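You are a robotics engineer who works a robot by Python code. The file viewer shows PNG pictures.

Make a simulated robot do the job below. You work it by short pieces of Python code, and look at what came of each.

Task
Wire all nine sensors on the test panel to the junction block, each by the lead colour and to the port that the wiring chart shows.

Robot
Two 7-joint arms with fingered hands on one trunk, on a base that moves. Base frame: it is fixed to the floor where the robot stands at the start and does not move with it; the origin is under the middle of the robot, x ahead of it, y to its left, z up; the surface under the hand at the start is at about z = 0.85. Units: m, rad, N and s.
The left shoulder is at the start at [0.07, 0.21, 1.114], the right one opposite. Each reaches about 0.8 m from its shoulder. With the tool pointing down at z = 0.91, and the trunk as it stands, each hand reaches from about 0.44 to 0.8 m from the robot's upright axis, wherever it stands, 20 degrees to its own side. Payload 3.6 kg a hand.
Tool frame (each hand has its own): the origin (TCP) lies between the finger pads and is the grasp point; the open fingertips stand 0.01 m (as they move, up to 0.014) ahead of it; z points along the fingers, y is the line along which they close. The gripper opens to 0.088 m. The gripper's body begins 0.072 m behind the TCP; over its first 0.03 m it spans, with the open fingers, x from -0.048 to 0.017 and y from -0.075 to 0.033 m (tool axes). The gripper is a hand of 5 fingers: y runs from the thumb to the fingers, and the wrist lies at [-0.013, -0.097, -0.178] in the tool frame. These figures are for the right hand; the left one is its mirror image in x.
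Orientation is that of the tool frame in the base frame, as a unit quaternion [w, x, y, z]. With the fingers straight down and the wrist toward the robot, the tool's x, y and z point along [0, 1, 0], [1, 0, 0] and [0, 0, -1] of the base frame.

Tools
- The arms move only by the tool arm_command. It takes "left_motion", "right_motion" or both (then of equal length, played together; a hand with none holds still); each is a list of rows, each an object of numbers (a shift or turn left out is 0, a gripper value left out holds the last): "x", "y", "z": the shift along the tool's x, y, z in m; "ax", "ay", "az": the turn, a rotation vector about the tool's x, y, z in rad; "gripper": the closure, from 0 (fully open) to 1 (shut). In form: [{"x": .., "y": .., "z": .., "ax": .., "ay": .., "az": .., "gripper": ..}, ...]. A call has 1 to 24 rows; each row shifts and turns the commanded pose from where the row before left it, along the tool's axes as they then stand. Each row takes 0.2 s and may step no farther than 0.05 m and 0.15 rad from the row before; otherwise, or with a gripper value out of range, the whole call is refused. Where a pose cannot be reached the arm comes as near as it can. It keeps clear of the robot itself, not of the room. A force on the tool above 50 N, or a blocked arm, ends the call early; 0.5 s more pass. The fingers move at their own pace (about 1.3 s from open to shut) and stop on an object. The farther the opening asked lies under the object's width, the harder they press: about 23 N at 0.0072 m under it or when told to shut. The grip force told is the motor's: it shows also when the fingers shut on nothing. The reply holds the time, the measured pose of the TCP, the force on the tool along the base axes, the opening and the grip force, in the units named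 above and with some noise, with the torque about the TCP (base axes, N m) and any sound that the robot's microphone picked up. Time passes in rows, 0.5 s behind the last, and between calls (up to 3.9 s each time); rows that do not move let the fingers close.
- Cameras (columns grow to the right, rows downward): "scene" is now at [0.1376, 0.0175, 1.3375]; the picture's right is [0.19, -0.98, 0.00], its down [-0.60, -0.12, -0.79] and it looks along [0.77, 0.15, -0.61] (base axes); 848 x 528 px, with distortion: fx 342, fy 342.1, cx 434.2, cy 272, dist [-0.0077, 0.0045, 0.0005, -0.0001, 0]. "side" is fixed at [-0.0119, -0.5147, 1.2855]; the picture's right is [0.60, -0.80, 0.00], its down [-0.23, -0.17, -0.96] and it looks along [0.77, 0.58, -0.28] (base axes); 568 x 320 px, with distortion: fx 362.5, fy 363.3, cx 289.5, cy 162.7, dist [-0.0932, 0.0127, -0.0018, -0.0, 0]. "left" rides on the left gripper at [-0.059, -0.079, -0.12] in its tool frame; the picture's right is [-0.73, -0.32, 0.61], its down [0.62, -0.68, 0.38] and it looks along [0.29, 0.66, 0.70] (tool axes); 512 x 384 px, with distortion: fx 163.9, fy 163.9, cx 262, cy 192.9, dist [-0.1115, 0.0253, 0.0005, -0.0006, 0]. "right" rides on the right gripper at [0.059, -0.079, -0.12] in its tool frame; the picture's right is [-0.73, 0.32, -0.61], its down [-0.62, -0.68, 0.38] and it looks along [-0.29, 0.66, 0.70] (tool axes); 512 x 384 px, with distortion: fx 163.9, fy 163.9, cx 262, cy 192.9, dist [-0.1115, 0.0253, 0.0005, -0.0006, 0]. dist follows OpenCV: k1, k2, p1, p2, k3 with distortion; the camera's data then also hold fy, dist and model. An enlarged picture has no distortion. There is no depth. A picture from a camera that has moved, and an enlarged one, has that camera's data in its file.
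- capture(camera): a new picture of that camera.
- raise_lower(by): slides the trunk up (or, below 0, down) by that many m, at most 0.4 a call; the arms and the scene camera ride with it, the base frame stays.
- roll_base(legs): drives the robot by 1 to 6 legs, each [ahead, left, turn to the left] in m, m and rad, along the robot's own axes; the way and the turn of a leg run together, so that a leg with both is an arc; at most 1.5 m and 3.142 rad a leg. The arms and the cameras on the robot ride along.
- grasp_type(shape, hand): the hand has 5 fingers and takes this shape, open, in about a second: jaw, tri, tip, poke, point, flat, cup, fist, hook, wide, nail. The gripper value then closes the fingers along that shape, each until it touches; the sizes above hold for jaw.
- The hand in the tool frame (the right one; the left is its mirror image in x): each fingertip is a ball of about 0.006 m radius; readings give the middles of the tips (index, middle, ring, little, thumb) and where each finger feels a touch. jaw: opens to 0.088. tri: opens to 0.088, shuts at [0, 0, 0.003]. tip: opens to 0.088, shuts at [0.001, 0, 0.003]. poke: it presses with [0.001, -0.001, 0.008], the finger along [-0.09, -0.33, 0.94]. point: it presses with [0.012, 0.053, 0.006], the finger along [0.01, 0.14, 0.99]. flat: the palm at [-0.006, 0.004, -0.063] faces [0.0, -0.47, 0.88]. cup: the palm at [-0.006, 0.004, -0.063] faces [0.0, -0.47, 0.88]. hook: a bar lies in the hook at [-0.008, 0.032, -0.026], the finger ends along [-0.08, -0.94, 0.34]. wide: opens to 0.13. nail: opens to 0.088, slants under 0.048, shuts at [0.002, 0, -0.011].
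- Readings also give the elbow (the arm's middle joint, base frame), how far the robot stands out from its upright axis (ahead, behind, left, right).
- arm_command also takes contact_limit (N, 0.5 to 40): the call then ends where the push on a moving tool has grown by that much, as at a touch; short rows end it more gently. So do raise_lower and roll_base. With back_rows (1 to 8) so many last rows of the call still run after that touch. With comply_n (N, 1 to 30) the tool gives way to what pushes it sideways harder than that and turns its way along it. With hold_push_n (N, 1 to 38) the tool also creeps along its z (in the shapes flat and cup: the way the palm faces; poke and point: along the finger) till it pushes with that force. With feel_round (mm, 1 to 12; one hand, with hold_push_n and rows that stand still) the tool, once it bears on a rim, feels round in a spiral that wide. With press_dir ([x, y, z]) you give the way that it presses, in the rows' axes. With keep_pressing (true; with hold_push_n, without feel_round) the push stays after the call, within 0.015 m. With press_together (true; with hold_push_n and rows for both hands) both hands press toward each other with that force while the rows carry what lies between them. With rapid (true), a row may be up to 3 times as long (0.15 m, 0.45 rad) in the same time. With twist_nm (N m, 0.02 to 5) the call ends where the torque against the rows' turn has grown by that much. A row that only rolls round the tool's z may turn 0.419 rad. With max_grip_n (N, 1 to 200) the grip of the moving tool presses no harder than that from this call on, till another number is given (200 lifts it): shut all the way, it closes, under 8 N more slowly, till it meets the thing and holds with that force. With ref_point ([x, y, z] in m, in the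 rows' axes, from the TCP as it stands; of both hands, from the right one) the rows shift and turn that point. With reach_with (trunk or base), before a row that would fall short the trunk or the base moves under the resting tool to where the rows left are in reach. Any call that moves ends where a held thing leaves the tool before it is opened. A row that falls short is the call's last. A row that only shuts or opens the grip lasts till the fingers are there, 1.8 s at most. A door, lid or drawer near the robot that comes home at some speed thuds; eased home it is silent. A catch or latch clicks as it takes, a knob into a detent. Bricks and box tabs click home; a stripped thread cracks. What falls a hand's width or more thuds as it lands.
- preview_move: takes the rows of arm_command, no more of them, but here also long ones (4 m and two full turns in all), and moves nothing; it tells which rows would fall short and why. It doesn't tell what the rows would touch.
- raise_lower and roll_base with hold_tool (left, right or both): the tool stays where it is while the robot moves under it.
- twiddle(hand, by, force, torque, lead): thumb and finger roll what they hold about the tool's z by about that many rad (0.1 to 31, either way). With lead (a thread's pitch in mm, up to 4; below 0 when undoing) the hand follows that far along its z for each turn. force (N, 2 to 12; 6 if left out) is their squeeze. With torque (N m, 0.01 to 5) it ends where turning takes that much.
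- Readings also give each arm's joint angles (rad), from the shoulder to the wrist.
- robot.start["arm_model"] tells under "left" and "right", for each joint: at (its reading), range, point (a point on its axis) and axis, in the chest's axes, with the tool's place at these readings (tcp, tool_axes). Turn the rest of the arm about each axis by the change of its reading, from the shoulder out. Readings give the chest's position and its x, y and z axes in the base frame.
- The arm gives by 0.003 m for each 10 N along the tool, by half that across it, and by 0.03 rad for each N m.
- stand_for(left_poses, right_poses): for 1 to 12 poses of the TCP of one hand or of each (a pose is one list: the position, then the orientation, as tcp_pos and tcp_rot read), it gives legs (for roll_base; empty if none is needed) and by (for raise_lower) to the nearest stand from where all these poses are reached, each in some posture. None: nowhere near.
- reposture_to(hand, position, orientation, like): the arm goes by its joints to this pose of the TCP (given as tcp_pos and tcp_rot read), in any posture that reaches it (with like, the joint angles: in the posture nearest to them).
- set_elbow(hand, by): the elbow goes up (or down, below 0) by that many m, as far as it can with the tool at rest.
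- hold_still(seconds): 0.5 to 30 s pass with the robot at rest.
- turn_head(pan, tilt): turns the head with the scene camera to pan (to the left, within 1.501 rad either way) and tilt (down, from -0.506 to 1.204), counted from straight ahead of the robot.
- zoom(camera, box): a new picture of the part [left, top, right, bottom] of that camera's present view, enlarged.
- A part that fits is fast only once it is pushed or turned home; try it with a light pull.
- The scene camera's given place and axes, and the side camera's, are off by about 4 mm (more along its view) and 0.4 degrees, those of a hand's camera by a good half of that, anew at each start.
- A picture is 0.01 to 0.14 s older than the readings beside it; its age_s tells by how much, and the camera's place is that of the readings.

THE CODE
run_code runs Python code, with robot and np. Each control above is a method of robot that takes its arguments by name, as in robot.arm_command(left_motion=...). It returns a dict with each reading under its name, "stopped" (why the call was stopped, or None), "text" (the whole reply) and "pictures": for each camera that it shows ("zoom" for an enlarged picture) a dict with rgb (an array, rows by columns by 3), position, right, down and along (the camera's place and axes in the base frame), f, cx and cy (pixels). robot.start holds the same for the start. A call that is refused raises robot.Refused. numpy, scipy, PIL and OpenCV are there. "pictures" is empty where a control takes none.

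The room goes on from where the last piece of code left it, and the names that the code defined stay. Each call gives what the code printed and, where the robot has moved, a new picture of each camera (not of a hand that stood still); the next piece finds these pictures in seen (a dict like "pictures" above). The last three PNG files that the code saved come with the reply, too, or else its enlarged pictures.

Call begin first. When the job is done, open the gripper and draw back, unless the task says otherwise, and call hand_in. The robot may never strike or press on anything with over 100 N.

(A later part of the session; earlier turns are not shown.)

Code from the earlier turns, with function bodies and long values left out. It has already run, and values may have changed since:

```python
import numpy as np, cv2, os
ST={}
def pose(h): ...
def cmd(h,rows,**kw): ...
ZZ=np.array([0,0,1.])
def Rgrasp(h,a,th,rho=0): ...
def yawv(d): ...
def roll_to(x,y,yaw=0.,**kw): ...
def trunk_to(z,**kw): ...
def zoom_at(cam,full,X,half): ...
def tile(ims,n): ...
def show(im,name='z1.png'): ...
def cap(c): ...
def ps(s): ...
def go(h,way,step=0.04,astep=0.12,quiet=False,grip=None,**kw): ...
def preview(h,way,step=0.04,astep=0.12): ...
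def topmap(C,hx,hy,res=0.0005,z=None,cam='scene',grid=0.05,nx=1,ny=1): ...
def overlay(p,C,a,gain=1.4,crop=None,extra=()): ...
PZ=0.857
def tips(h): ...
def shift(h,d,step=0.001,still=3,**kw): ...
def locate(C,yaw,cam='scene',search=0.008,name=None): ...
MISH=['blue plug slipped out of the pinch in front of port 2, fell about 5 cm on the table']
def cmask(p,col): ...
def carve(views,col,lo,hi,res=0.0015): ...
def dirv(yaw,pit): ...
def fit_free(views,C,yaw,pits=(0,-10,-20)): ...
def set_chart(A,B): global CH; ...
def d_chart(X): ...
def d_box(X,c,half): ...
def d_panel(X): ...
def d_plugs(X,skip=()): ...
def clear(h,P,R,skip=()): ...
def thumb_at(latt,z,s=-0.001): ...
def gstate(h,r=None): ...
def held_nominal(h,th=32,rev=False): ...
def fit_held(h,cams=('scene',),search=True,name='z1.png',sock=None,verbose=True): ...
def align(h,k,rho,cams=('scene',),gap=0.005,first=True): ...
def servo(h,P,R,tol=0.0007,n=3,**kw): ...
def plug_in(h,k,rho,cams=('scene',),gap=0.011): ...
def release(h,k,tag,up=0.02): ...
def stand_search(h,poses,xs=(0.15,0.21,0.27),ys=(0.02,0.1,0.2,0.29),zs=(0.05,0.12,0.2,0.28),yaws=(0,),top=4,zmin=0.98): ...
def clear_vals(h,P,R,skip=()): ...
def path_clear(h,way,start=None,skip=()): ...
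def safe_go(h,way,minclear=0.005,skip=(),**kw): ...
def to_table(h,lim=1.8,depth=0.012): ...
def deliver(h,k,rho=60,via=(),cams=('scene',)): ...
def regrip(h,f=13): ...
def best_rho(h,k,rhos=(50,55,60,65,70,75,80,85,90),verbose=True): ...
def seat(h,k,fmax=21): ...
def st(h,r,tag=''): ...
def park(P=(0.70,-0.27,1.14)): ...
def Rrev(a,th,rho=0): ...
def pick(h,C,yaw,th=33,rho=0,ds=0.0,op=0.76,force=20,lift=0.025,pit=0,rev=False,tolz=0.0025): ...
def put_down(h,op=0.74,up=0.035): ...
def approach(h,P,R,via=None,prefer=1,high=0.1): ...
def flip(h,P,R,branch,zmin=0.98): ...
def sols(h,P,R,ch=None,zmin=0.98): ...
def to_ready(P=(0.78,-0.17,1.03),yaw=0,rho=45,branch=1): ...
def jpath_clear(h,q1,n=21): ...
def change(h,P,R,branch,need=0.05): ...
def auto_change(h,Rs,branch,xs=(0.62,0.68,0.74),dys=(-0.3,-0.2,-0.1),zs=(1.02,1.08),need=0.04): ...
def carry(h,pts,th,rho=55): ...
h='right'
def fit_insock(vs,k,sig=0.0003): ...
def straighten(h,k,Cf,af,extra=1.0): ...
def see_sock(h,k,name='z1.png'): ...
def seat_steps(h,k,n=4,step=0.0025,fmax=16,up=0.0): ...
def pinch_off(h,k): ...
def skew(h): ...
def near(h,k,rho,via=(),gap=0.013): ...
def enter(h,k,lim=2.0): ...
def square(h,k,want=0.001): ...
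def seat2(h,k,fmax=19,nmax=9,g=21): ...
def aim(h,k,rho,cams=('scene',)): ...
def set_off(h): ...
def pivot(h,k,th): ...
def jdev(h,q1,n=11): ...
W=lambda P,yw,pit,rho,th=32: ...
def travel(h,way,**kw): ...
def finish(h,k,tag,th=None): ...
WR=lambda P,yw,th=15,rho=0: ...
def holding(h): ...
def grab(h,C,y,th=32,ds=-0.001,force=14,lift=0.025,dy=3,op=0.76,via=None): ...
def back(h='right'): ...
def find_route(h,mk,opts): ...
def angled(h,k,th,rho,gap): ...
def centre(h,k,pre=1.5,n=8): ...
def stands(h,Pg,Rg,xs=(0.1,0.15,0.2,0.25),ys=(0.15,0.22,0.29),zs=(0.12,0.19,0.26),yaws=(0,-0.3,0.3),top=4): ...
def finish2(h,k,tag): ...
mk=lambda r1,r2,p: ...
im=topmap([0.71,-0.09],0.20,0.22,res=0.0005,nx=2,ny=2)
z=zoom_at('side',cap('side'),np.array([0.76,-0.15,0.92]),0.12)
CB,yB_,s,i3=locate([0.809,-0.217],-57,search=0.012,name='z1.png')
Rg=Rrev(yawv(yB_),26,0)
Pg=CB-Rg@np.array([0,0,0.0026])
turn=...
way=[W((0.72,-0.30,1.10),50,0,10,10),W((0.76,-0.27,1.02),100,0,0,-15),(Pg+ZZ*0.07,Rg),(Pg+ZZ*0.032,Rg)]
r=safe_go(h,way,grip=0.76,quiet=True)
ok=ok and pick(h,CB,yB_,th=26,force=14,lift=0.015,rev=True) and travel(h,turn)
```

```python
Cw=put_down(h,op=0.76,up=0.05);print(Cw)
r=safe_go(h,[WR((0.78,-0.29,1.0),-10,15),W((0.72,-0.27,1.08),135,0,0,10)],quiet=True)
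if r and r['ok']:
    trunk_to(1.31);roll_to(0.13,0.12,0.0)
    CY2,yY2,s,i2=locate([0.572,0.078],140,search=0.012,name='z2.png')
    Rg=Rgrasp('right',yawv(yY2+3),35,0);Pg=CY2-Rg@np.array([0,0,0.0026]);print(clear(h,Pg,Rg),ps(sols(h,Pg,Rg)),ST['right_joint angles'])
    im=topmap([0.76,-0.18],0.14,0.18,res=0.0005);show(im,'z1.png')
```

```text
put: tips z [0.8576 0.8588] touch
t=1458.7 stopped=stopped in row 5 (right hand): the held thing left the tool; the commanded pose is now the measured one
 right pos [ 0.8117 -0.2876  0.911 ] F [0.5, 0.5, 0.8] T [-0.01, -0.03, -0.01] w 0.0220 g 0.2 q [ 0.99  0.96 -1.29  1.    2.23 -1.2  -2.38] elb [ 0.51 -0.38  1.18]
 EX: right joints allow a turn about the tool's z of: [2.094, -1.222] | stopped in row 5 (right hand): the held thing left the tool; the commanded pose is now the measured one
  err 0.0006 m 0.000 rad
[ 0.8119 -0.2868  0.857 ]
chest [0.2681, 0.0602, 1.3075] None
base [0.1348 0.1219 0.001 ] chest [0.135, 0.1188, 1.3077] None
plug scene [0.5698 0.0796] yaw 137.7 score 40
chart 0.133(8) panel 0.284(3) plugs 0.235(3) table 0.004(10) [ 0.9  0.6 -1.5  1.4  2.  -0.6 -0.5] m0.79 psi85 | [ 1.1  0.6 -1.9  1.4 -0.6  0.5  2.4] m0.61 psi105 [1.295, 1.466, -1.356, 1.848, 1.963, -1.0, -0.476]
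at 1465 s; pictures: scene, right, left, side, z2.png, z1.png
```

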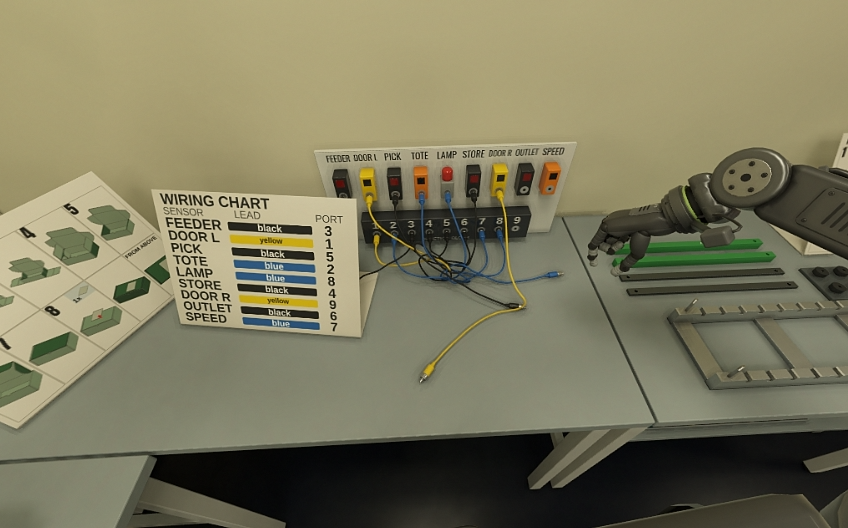

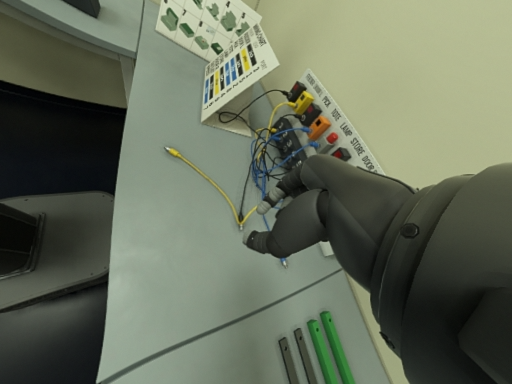

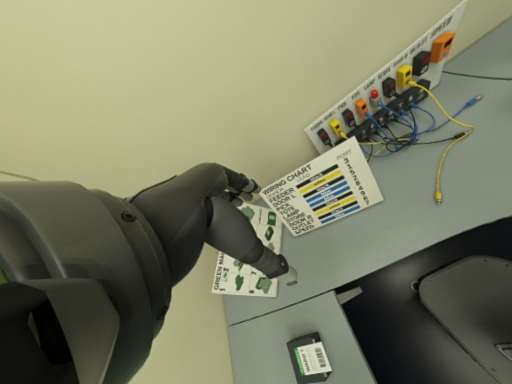

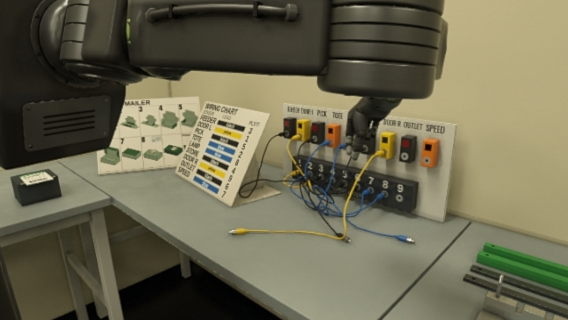

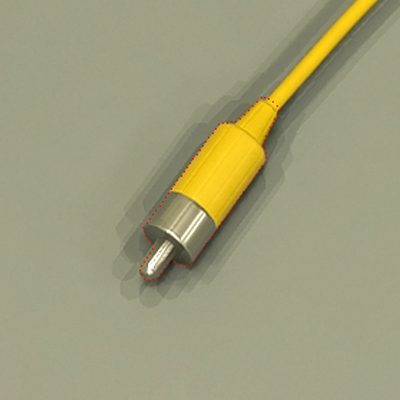

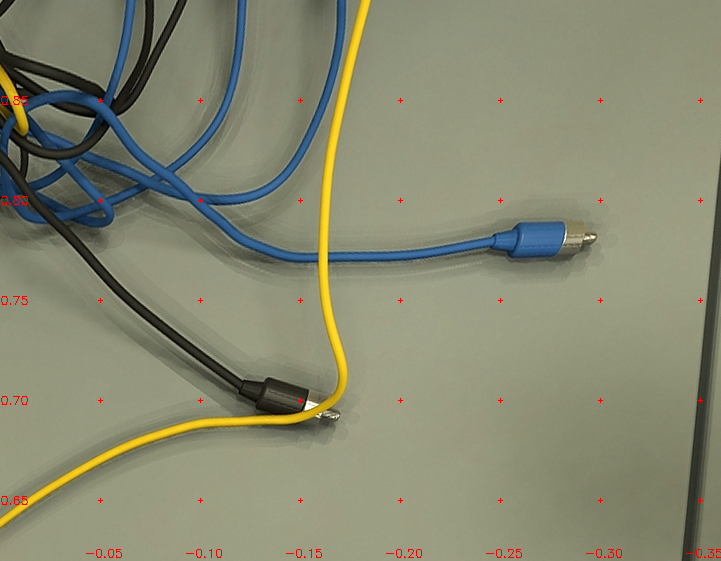

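```python
MISH.append('blue plug (SPEED end) stuck in the half-open fingers after a set-down, rose ~4 cm and fell back on the table')
ok=grab(h,CY2,yY2,th=34,via=[W((0.58,-0.03,1.04),138,0,0,25),(Pg+ZZ*0.08,Rg)]);print(ok,ST['right_joint angles'])
if ok:
    mk=lambda r1,r2,p:[W((0.58,0.04,0.97),125,15+p,r1,34),W((0.60,-0.05,1.07),80,28+p,r2,34),W((0.62,-0.21,1.10),30,32,45,34),W((0.66,-0.25,1.03),5,25,62,34)]
    route=find_route(h,mk,[(0,15,0),(0,0,0),(10,30,0),(0,0,-10),(-10,-10,0)])
    ok=route is not None and travel(h,route);print(ok,ST['right_joint angles'])
    if ok: o=fit_held(h,('scene',))
```

```text
down: tips z [0.8581 0.8582] mid-plug mm (along,lat,z) [-1.5  0.3  1.2] F [-0.4, -0.3, 1.2] touch [None, None, None, None, [-0.0058, -0.0193, 0.0098]]
w 0.0119 g 6.4 F [0.1, -0.1, 0.0] tips [[0.0009, 0.0113, 0.0028], [-0.0073, -0.003, -0.0471], [-0.0003, -0.0107, 0.0015]] touch [[0.0009, 0.0066, 0.003], None, [-0.0001, -0.0057, 0.0027]]
True [0.89, 0.668, -1.484, 1.473, 1.908, -0.639, -0.363]
(0, 15, 0) OK [0.144 0.238 0.228 0.035]
 [0.58  0.041 0.969] F [-0.7, -0.4, 1.4] w 0.0133 g 6.2  []
 [ 0.6   -0.051  1.071] F [1.0, -0.6, -0.3] w 0.0133 g 6.6  []
 [ 0.622 -0.21   1.099] F [-0.3, 0.0, -0.5] w 0.0099 g 6.5  []
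 [ 0.658 -0.249  1.03 ] F [-0.2, 0.0, 0.2] w 0.0098 g 6.1  []
True [0.918, 1.459, -1.471, 1.728, 2.375, -0.148, 1.279]
held c [0.0007 0.0003 0.0033] tilt 28.4 side 1.9 scores [34.9, 37.7] w 0.0100 g 6.3 F [ 0.1  0.2 -0.1]
at 1487 s; pictures: scene, right, side, z1.png
```

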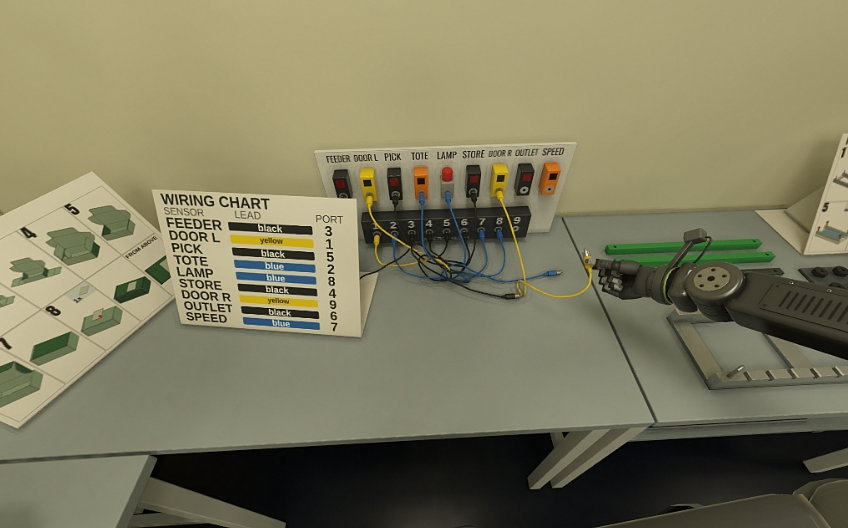

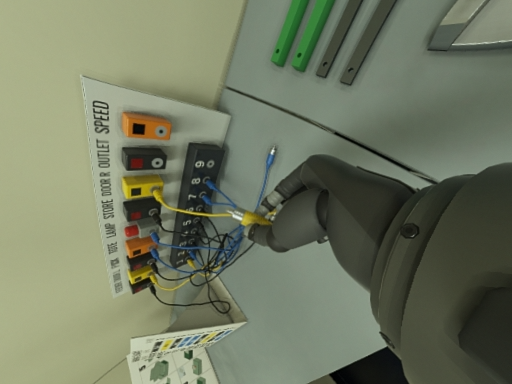

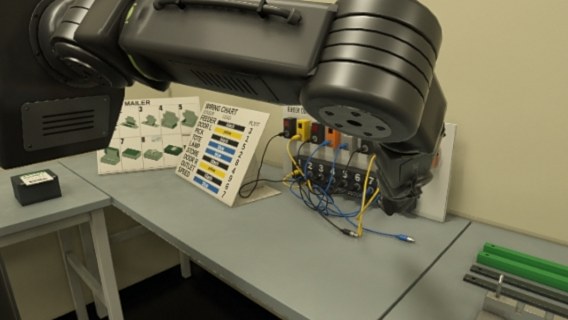

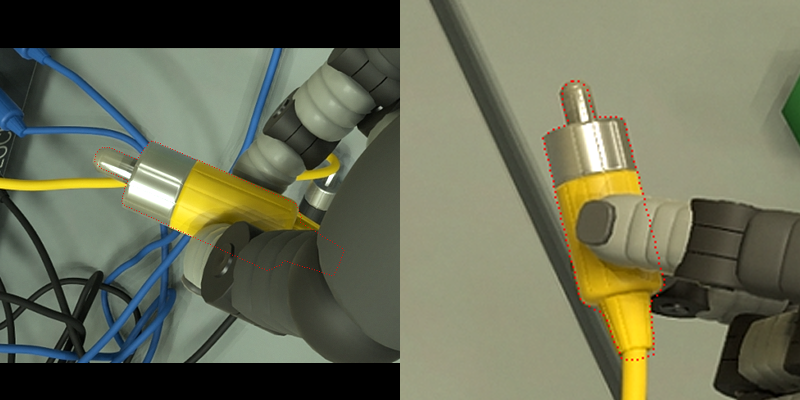

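```python
X=np.array([0.725,-0.17,0.88])
vs=[zoom_at(c,cap(c),X,0.05) for c in ('scene','side')]
show(np.clip(vs[0]['rgb']*1.4,0,255).astype(np.uint8),'z1.png');show(np.clip(vs[1]['rgb']*1.4,0,255).astype(np.uint8),'z2.png')
```

```text
at 1487 s; pictures: z1.png, z2.png
```

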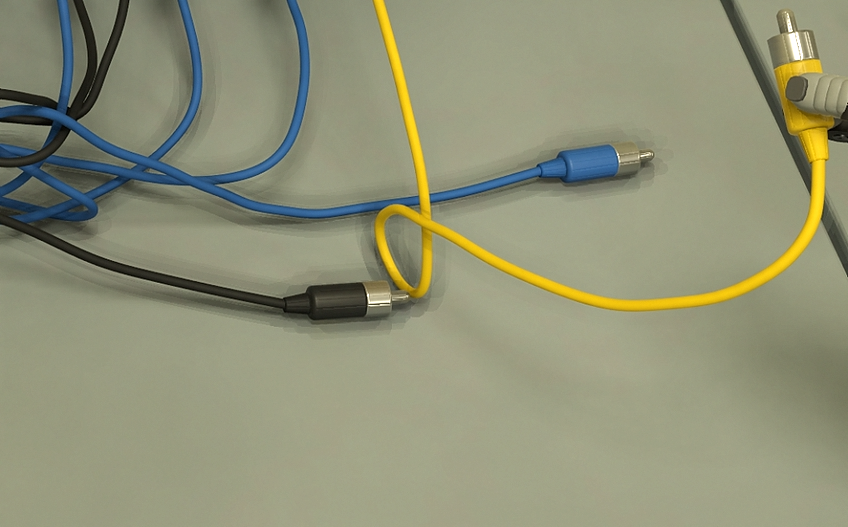

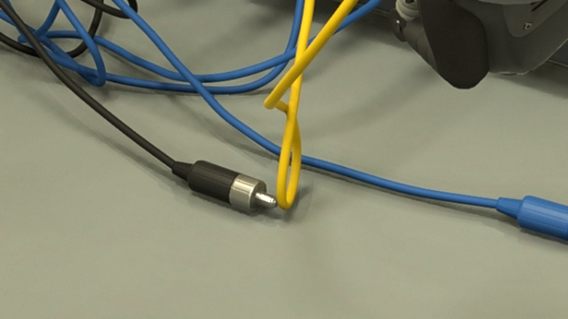

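```python
r=roll_to(0.25,0.16,0.0,hold_tool='right');st(h,r)
ok=travel(h,[W((0.76,-0.25,1.0),0,18,62,30),W((0.852,-0.205,0.93),-5,5,62,30)]);print(ok,ST['right_joint angles'])
if ok:
    o=fit_held(h,('scene',),sock='9');print(best_rho(h,'9',rhos=(55,60,65,70,75)))
```

```text
base [0.1692 0.1302 0.006 ] chest [0.1695, 0.1299, 1.3078] None
 [ 0.658 -0.25   1.03 ] F [-0.1, 0.4, 0.3] w 0.01 g 6.9  []
 [ 0.761 -0.25   0.999] F [-0.8, -0.4, -0.2] w 0.0104 g 6.5  []
 [ 0.853 -0.205  0.929] F [0.4, -1.0, 0.2] w 0.0119 g 6.5  []
True [1.108, 0.716, -1.513, 0.74, 1.983, -0.639, 1.778]
held c [ 0.0002 -0.002   0.002 ] tilt 27.0 side 1.0 scores [35.1, 29.7] w 0.0124 g 5.8 F [0.3 0.4 0.1]
   tip-socket mm: along -25.3 lat -7.8 z 28.4; axis lat -2.5 up 5.8 deg; socket seen right(1.6,-1.0) scene(-0.1,-0.1)
[(55, [0.398, 0.006, 0.054]), (60, [0.404, 0.007, 0.055]), (65, [0.408, 0.011, 0.054]), (70, [0.412, 0.018, 0.053]), (75, [0.414, 0.018, 0.053])]
(np.float64(0.018089965151481407), 70)
at 1494 s; pictures: scene, right, left, side, z1.png
```

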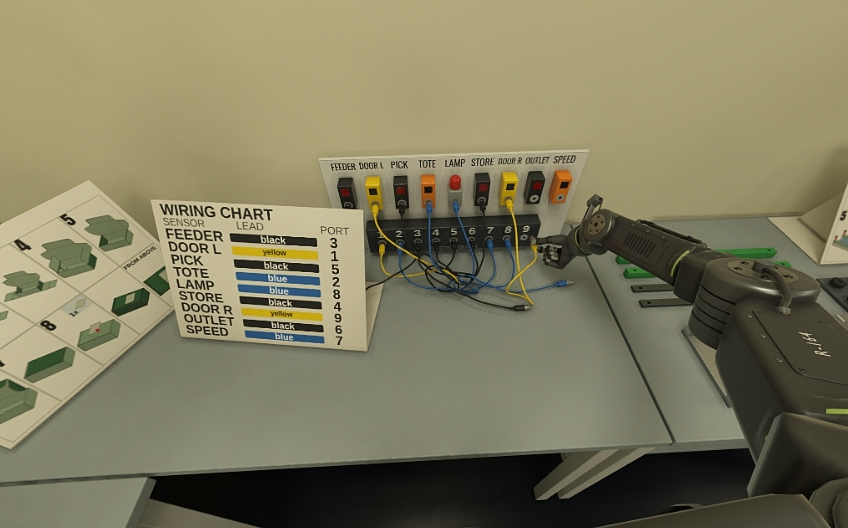

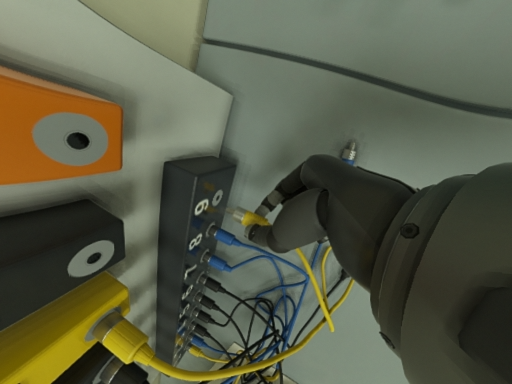

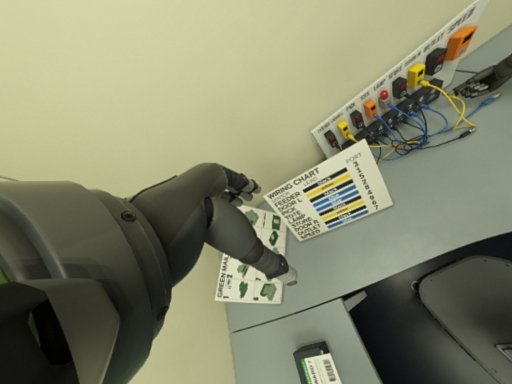

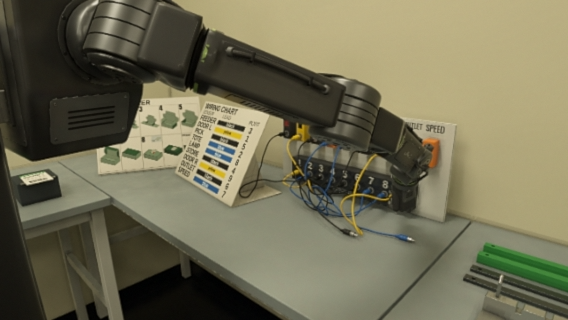

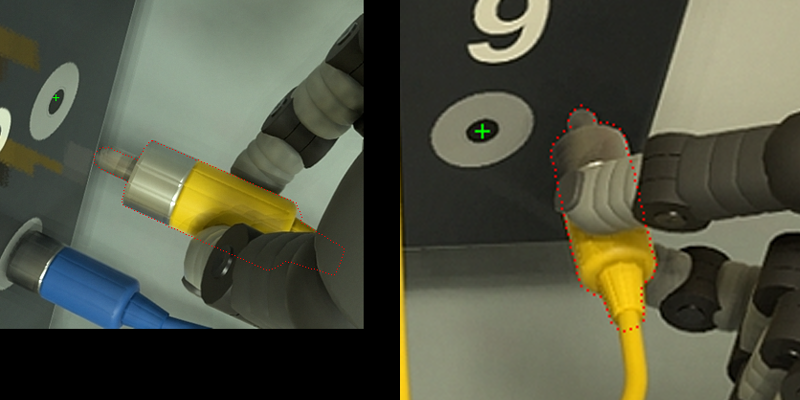

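```python
r=roll_to(0.25,0.13,0.0,hold_tool='right');st(h,r);print(ST['right_joint angles'])
ok=holding(h) and near(h,'9',67) and aim(h,'9',67) and finish2(h,'9','yA');print(ok)
```

```text
base [ 0.2499  0.1281 -0.004 ] chest [0.2508, 0.1298, 1.3098] None
 [ 0.853 -0.204  0.932] F [0.4, 0.5, -0.5] w 0.0114 g 6.6  []
[1.15, 1.021, -1.714, 1.295, 1.745, -0.436, 2.162]
held c [0.0005 0.0009 0.0041] tilt 29.1 side 2.7 scores [36.1, 29.6] w 0.0104 g 6.3 F [ 0.1  0.2 -0. ]
   tip-socket mm: along -11.6 lat -0.4 z -4.9; axis lat 1.4 up -2.3 deg; socket seen right(-2.5,3.1) scene(0.1,-0.2)
   chart 0.416(5) panel 0.022(8) plugs 0.054(10) table 0.023(9)
held c [ 0.0008 -0.0006  0.003 ] tilt 29.8 side 3.2 scores [36.3, 31.2] w 0.0104 g 6.9 F [ 0.3 -0.2  0. ]
   tip-socket mm: along -7.7 lat -0.2 z 2.3; axis lat -0.1 up -0.9 deg; socket seen right(0.6,0.5) scene(-0.0,-0.1)
  pinch at s=-0.3 off [ 0.1  0.5 -0.3] skew 0.1
  enter [-0.9  0.1  0.4] [-0.1  0.2  0.1] []
  enter [ 1.7 -0.3  0.7] [-0.7 -0.1  0.1] []
  enter [ 3.1  0.7 -1.1] [-1.3 -0.1 -0.2] []
  enter [ 3.   0.9 -0.9] [-3.  -0.5 -0.4] []
  centre [-27.5  -1.4   0.3] [-3.4 -0.3 -0.7]
  centre [-26.3   1.1   1.5] [-2.3 -0.5 -1. ]
  centre [-27.4   1.   -0.3] [-3.3 -0.6 -0.5]
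in socket: depth 3.6 mm, yaw off 1.1, pitch -0.9, off -0.2 -0.8 score 62
  tips on plug [array([  0.8,  -1.9, -10.1]), array([-0.6,  4.6,  9.5])]
  grip [-27.1   0.2  -0. ] [-3.7  0.1 -0.1] skew 1.3 g 21.2
  seat [-26.1  -1.5   1.1] [-5.4 -0.4  0. ] skew 1.3 w 0.0103 g 21.8 []  
  seat [-26.2  -1.1  -0.2] [-6.6 -0.5 -0.5] skew 2.0 w 0.0102 g 21.0 []  
  seat [-24.3  -0.9  -0.8] [-8.8 -0.8 -0.4] skew 2.3 w 0.0102 g 21.3 []  
  seat [-24.   -0.3  -1.3] [-11.4  -0.6  -0.4] skew 2.3 w 0.0103 g 21.2 []  
  seat [-19.4  -0.9  -0.4] [-9.7 -1.   0.2] skew 1.3 w 0.0103 g 21.4 ['heard: snap']  
snap True
pull test [(np.float64(10.2), -5.4, []), (np.float64(9.9), -2.6, []), (np.float64(9.7), 0.7, []), (np.float64(9.4), 3.6, [])]
True
at 1527 s; pictures: scene, right, left, side, z1.png, z2.png
```

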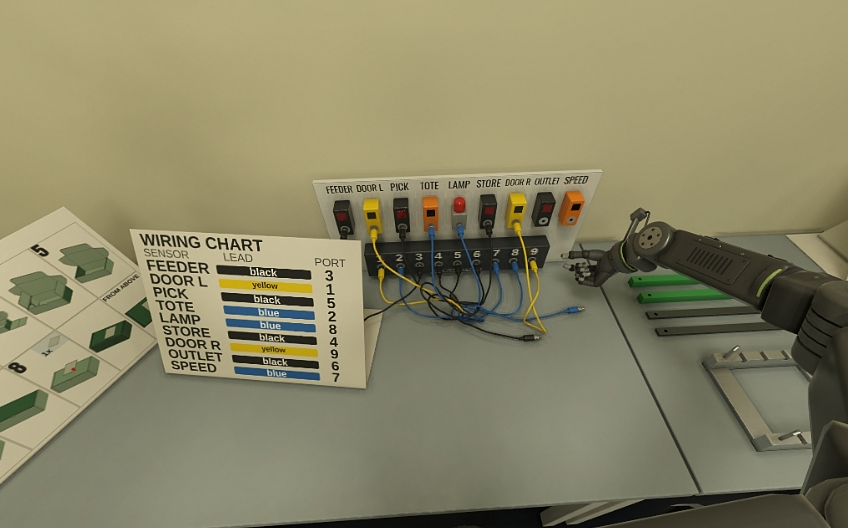

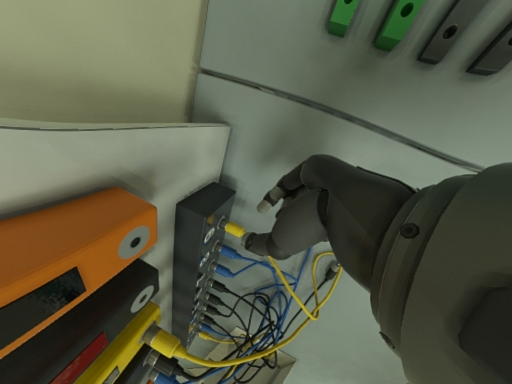

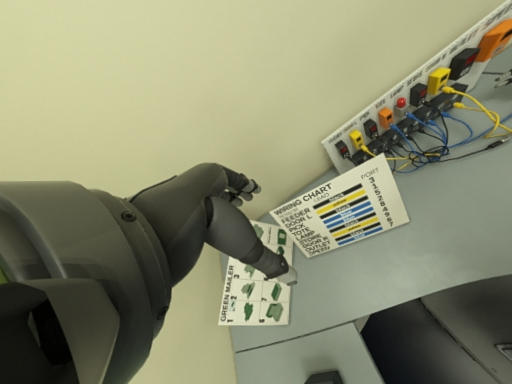

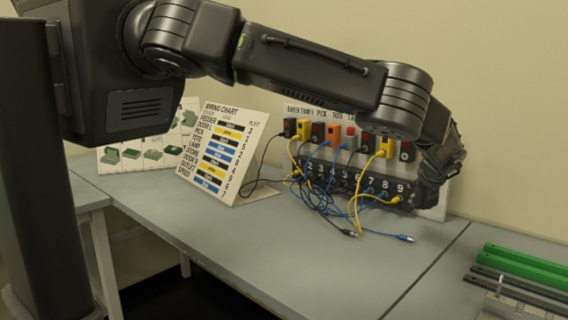

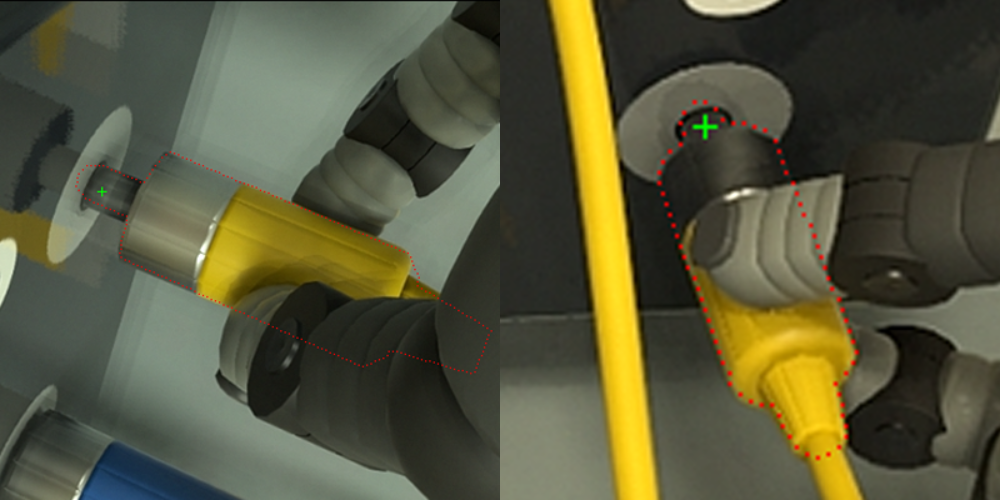

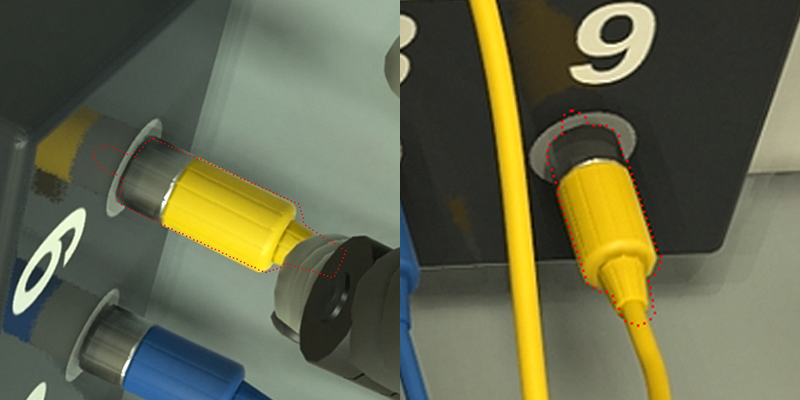

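```python
p,R=pose(h);r=safe_go(h,[(np.array([0.80,-0.33,1.04]),R),(np.array([0.70,-0.36,1.16]),R)],quiet=True)
im=topmap([0.74,-0.14],0.16,0.2,res=0.0005,ny=2);show(im,'z1.png')
CK4,yK4,s,i1=locate([0.72,-0.145],-95,search=0.015);CB,yB_,s,i2=locate([0.78,-0.267],-87,search=0.015);show(tile([i1,i2],2),'z2.png')
z=zoom_at('side',cap('side'),np.array([0.76,-0.17,0.92]),0.12);show(np.clip(z['rgb']*1.5,0,255).astype(np.uint8),'z3.png')
```

```text
plug scene [ 0.7285 -0.1384] yaw -93.7 score 40
plug scene [ 0.7835 -0.2649] yaw -87.2 score 30
at 1529 s; pictures: scene, right, side, z1.png, z2.png, z3.png
```

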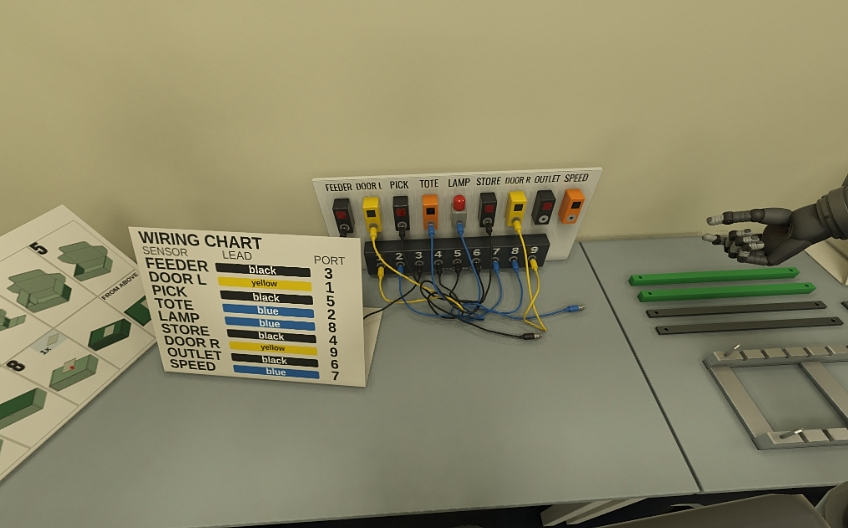

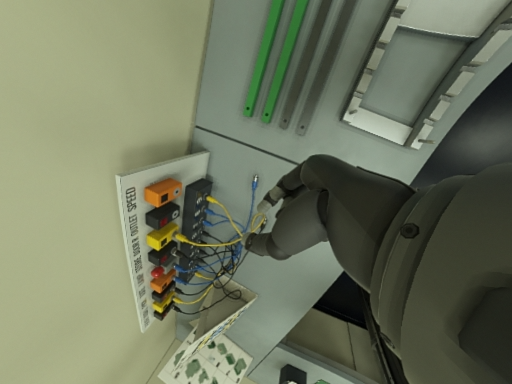

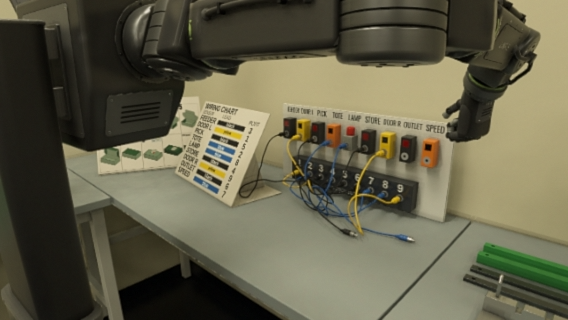

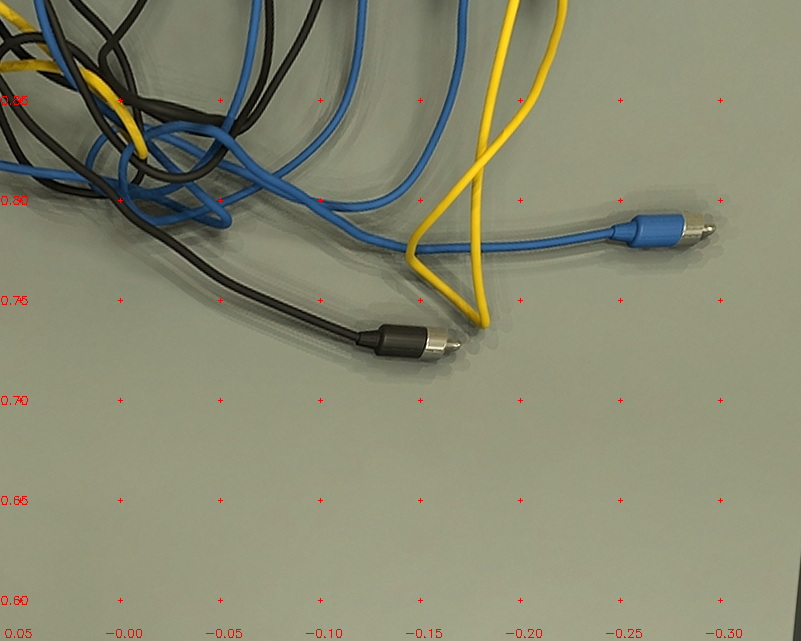

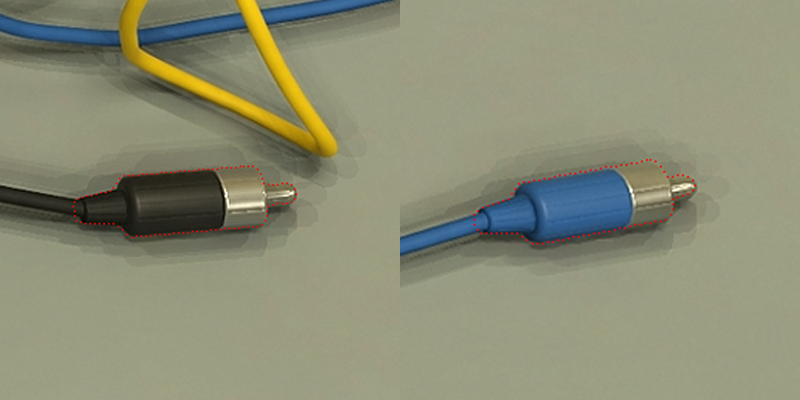

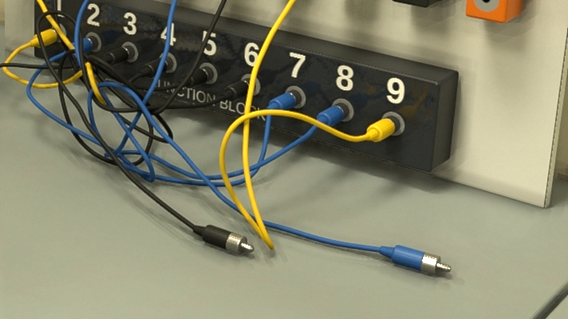

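```python
Pc=np.array([0.7375,-0.102,PZ]);ycab=-113
roll_to(0.13,0.22,0.0);trunk_to(1.33)
Rg=Rrev(yawv(ycab),5,0);Pg=Pc-Rg@np.array([0,0,0.0026])
drag=[WR((0.70,-0.09,0.863),-128,5),WR((0.655,-0.06,0.863),-148,5),WR((0.61,-0.03,0.863),-168,5)]
for w in [(Pg,Rg)]+drag: print(ps(sols(h,*w)),'|',clear(h,*w))
way=[W((0.64,-0.16,1.08),45,0,10,10),(Pg+ZZ*0.12-np.array([0.03,0,0]),Rg),(Pg+ZZ*0.035,Rg)]
print(preview(h,way+[(Pg,Rg)]+drag)[:300])
r=safe_go(h,way,grip=0.78)
if r:
    vs=[zoom_at(c,cap(c),Pc,0.05) for c in ('right','side')]
    show(tile([overlay(v,CK4,yawv(yK4),crop=0.08,extra=[Pc-ZZ*0.002]) for v in vs],2),'z1.png')
```

```text
base [ 0.1281  0.2188 -0.001 ] chest [0.13, 0.2205, 1.3058] None
chest [0.1297, 0.2196, 1.33] None
[ 1.2  0.6 -1.9  1.1  0.7 -0.8  1.5] m0.66 psi110 | [ 1.3  0.6 -2.1  1.1 -2.4  0.7 -1.5] m0.44 psi119 | chart 0.186(0) panel 0.137(8) plugs 0.087(8) table 0.028(8)
[ 1.3  0.6 -2.1  1.3  0.7 -1.   1.9] m0.43 psi115 | [ 1.3  0.6 -2.2  1.3 -2.4  1.  -1.2] m0.41 psi119 | chart 0.169(0) panel 0.178(8) plugs 0.127(8) table 0.031(8)
[ 1.4  0.5 -2.3  1.4  0.9 -1.2  2.3] m0.25 psi125 | [ 1.4  0.5 -2.3  1.4 -2.2  1.2 -0.8] m0.25 psi125 | chart 0.142(0) panel 0.231(8) plugs 0.180(8) table 0.031(8)
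[ 1.4  0.4 -2.4  1.4  1.2 -1.3  2.6] m0.15 psi130 | [ 1.4  0.4 -2.4  1.4 -1.9  1.3 -0.5] m0.15 psi130 | chart 0.130(0) panel 0.254(0) plugs 0.206(0) table 0.031(8)
every row is in reach
right fingertips at the last pose, as now bent (base frame): [[0.613, -0.047, 0.86], [0.605, -0.027, 0.903], [0.591, -0.027, 0.911], [0.582, -0.028, 0.917], [0.606, -0.011, 0.861]]
t=1536.8 stopped=None
 right pos [ 0.7365 -0.0997  0.8946] F [0.2, -0.2, 0.4] T [0.01, -0.02, -0.01] w 0.0204 g 0.1 q [ 1.01  0.74 -1.49  1.24  0.54 -0.94  1.3 ] elb [ 0.41 -0.18  1.2 ]
 EX: right joints allow a turn about the tool's z of: [1.222, -0.524]
  err 0.0024 m 0.005 rad
at 1537 s; pictures: scene, right, left, side, z1.png
```

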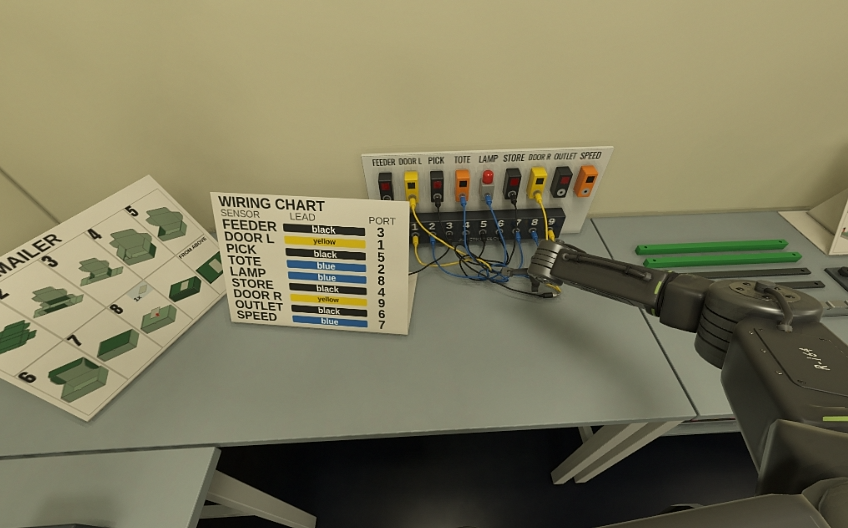

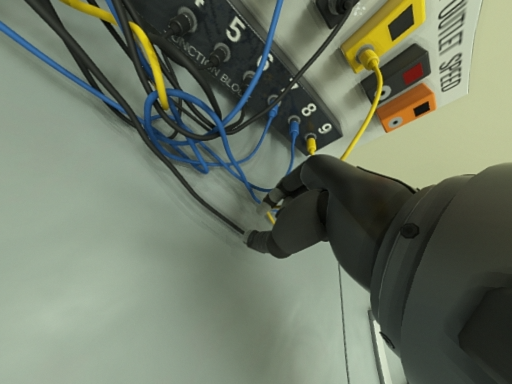

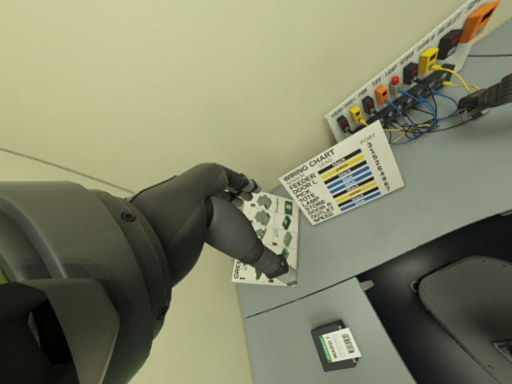

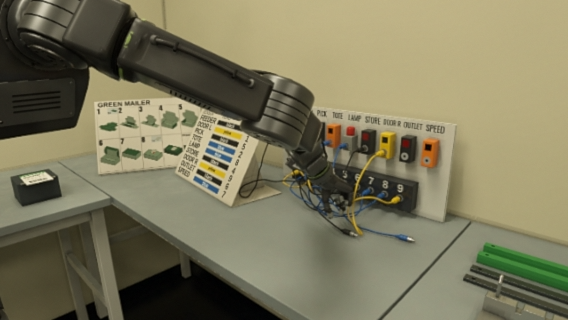

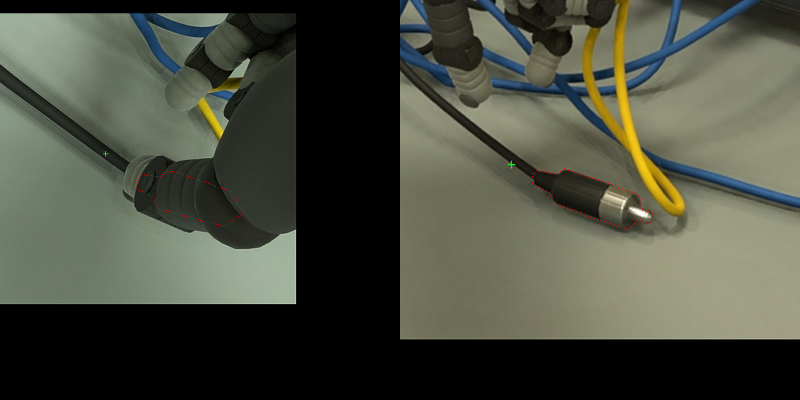

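```python
Pg2=Pg+np.array([-0.0015,-0.002,0.0015])
r=go(h,[(Pg2+ZZ*0.012,Rg)],step=0.008,quiet=True,contact_limit=3)
r=servo(h,Pg2,Rg,n=2,contact_limit=2.5);print(tips(h)[[0,4],2],r.get('right_touch'))
r=cmd(h,[{'gripper':1.0},{},{}],max_grip_n=9);gstate(h,r)
z0=zoom_at('right',cap('right'),Pc,0.04)['rgb']
if r.get('right_touch'):
    for w in drag:
        r=safe_go(h,[w],step=0.01,astep=0.1,quiet=True);gstate(h,r)
        if not r['ok'] or np.linalg.norm(ST['right_force'])>3: break
show(tile([z0,zoom_at('right',cap('right'),pose(h)[0],0.04)['rgb']],2),'z1.png')
```

```text
[0.8589 0.8602] None
w 0.0001 g 9.4 F [0.2, 0.8, 0.1] tips [[0.0015, 0.0042, 0.0042], [-0.0064, -0.003, -0.0435], [0.0006, -0.0027, 0.0033]] touch None
at 1542 s; pictures: scene, right, side, z1.png
```

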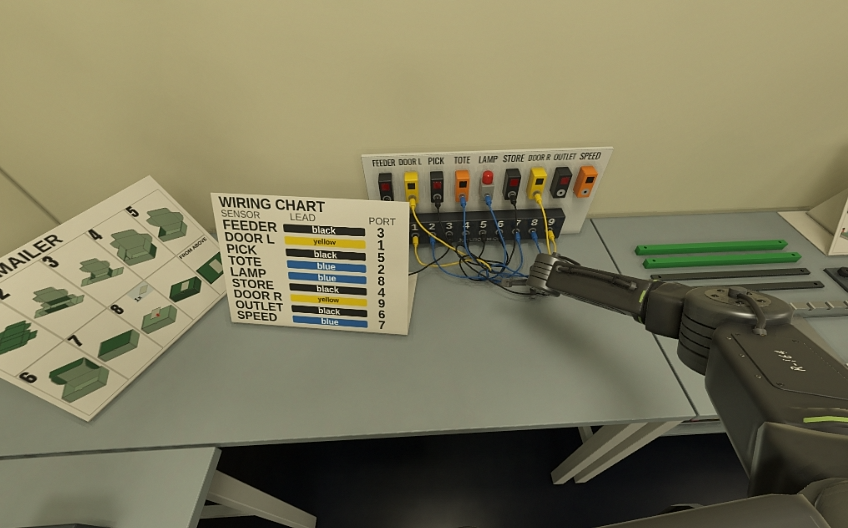

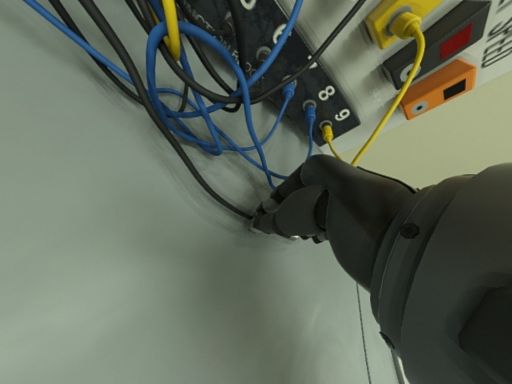

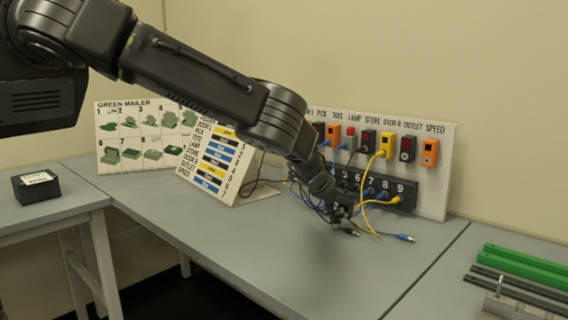

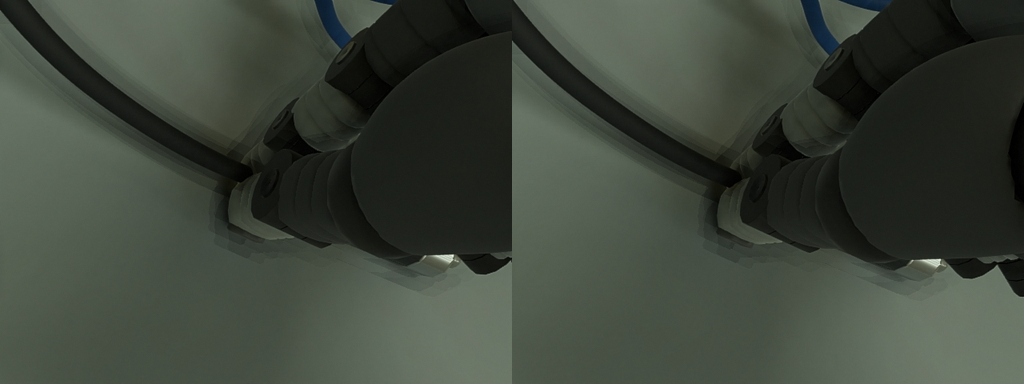

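```python
r=cmd(h,[{'gripper':0.8},{},{}]);r=to_table(h,lim=1.8,depth=0.006);print(tips(h)[[0,4],2],r.get('right_touch'),r['stopped'])
r=cmd(h,[{'gripper':1.0},{},{}],max_grip_n=9.5);gstate(h,r)
z0=zoom_at('right',cap('right'),Pc,0.04)['rgb']
ft=np.array(ST['right_fingertips']);sep=np.linalg.norm(ft[0]-ft[4]);print(sep)
if r.get('right_touch') and sep>0.0095:
    z=pose(h)[0][2]+0.0015
    for P_,R_ in drag:
        r=safe_go(h,[(np.r_[P_[:2],z],R_)],step=0.01,astep=0.1,quiet=True);gstate(h,r)
        if not r['ok'] or np.linalg.norm(ST['right_force'])>3.5: break
show(tile([z0,zoom_at('right',cap('right'),pose(h)[0],0.04)['rgb']],2),'z1.png')
```

```text
[0.858  0.8578] [[0.0025, 0.0156, 0.01], None, None, None, None] stopped in row 4 (right hand): the force on the tool changed by as much as was asked; the commanded pose now lies on the row's line, as far along as the tool got
w 0.0000 g 9.9 F [0.0, 0.6, 2.0] tips [[0.0026, 0.002, 0.003], [-0.0068, -0.0024, -0.0435], [0.0, -0.0047, 0.0039]] touch [None, None, [0.0024, -0.006, 0.0088]]
0.007242927584892728
at 1547 s; pictures: scene, side, z1.png
```

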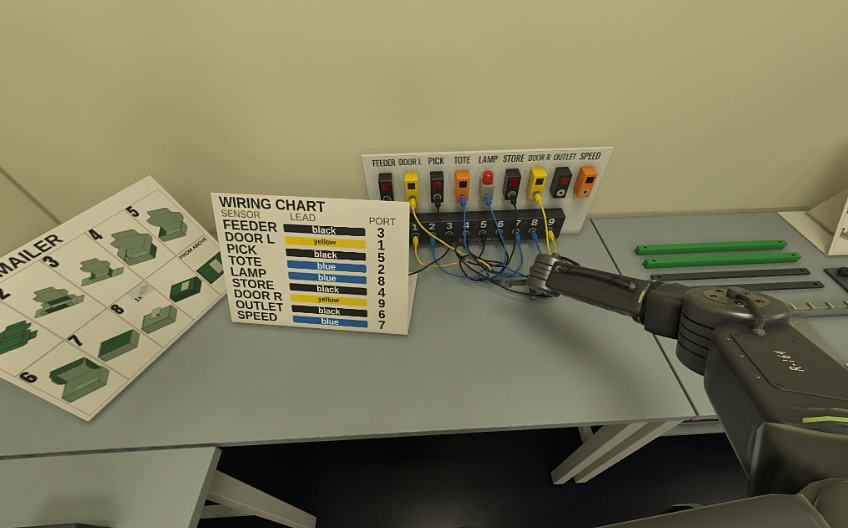

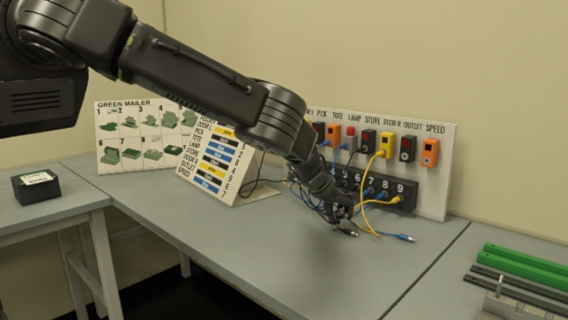

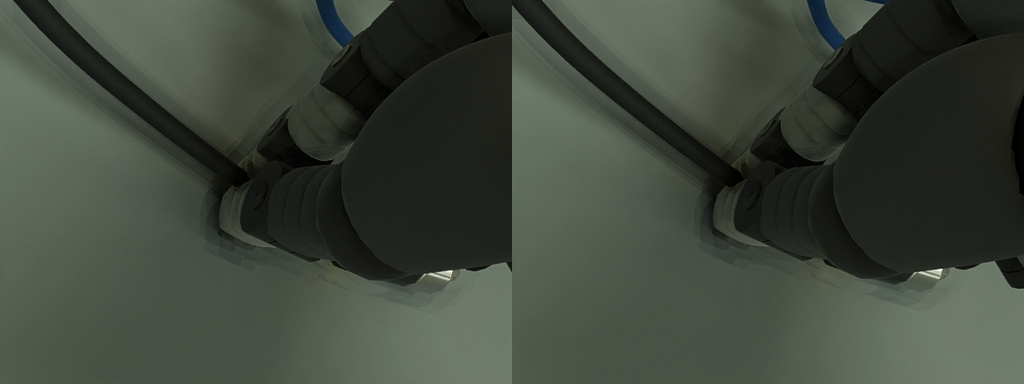

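```python
z=pose(h)[0][2]+0.0012
P_,R_=drag[0];r=safe_go(h,[(np.r_[P_[:2],z],R_)],step=0.008,astep=0.08,quiet=True);gstate(h,r)
show(tile([zoom_at('right',cap('right'),pose(h)[0],0.05)['rgb'],cv2.resize(zoom_at('side',cap('side'),pose(h)[0],0.07)['rgb'],(512,384))],2),'z1.png')
```

```text
w 0.0000 g 9.4 F [0.5, 0.3, -0.4] tips [[0.0026, 0.002, 0.003], [-0.0071, -0.0025, -0.0487], [0.0, -0.0047, 0.0039]] touch None
at 1549 s; pictures: scene, right, side, z1.png
```

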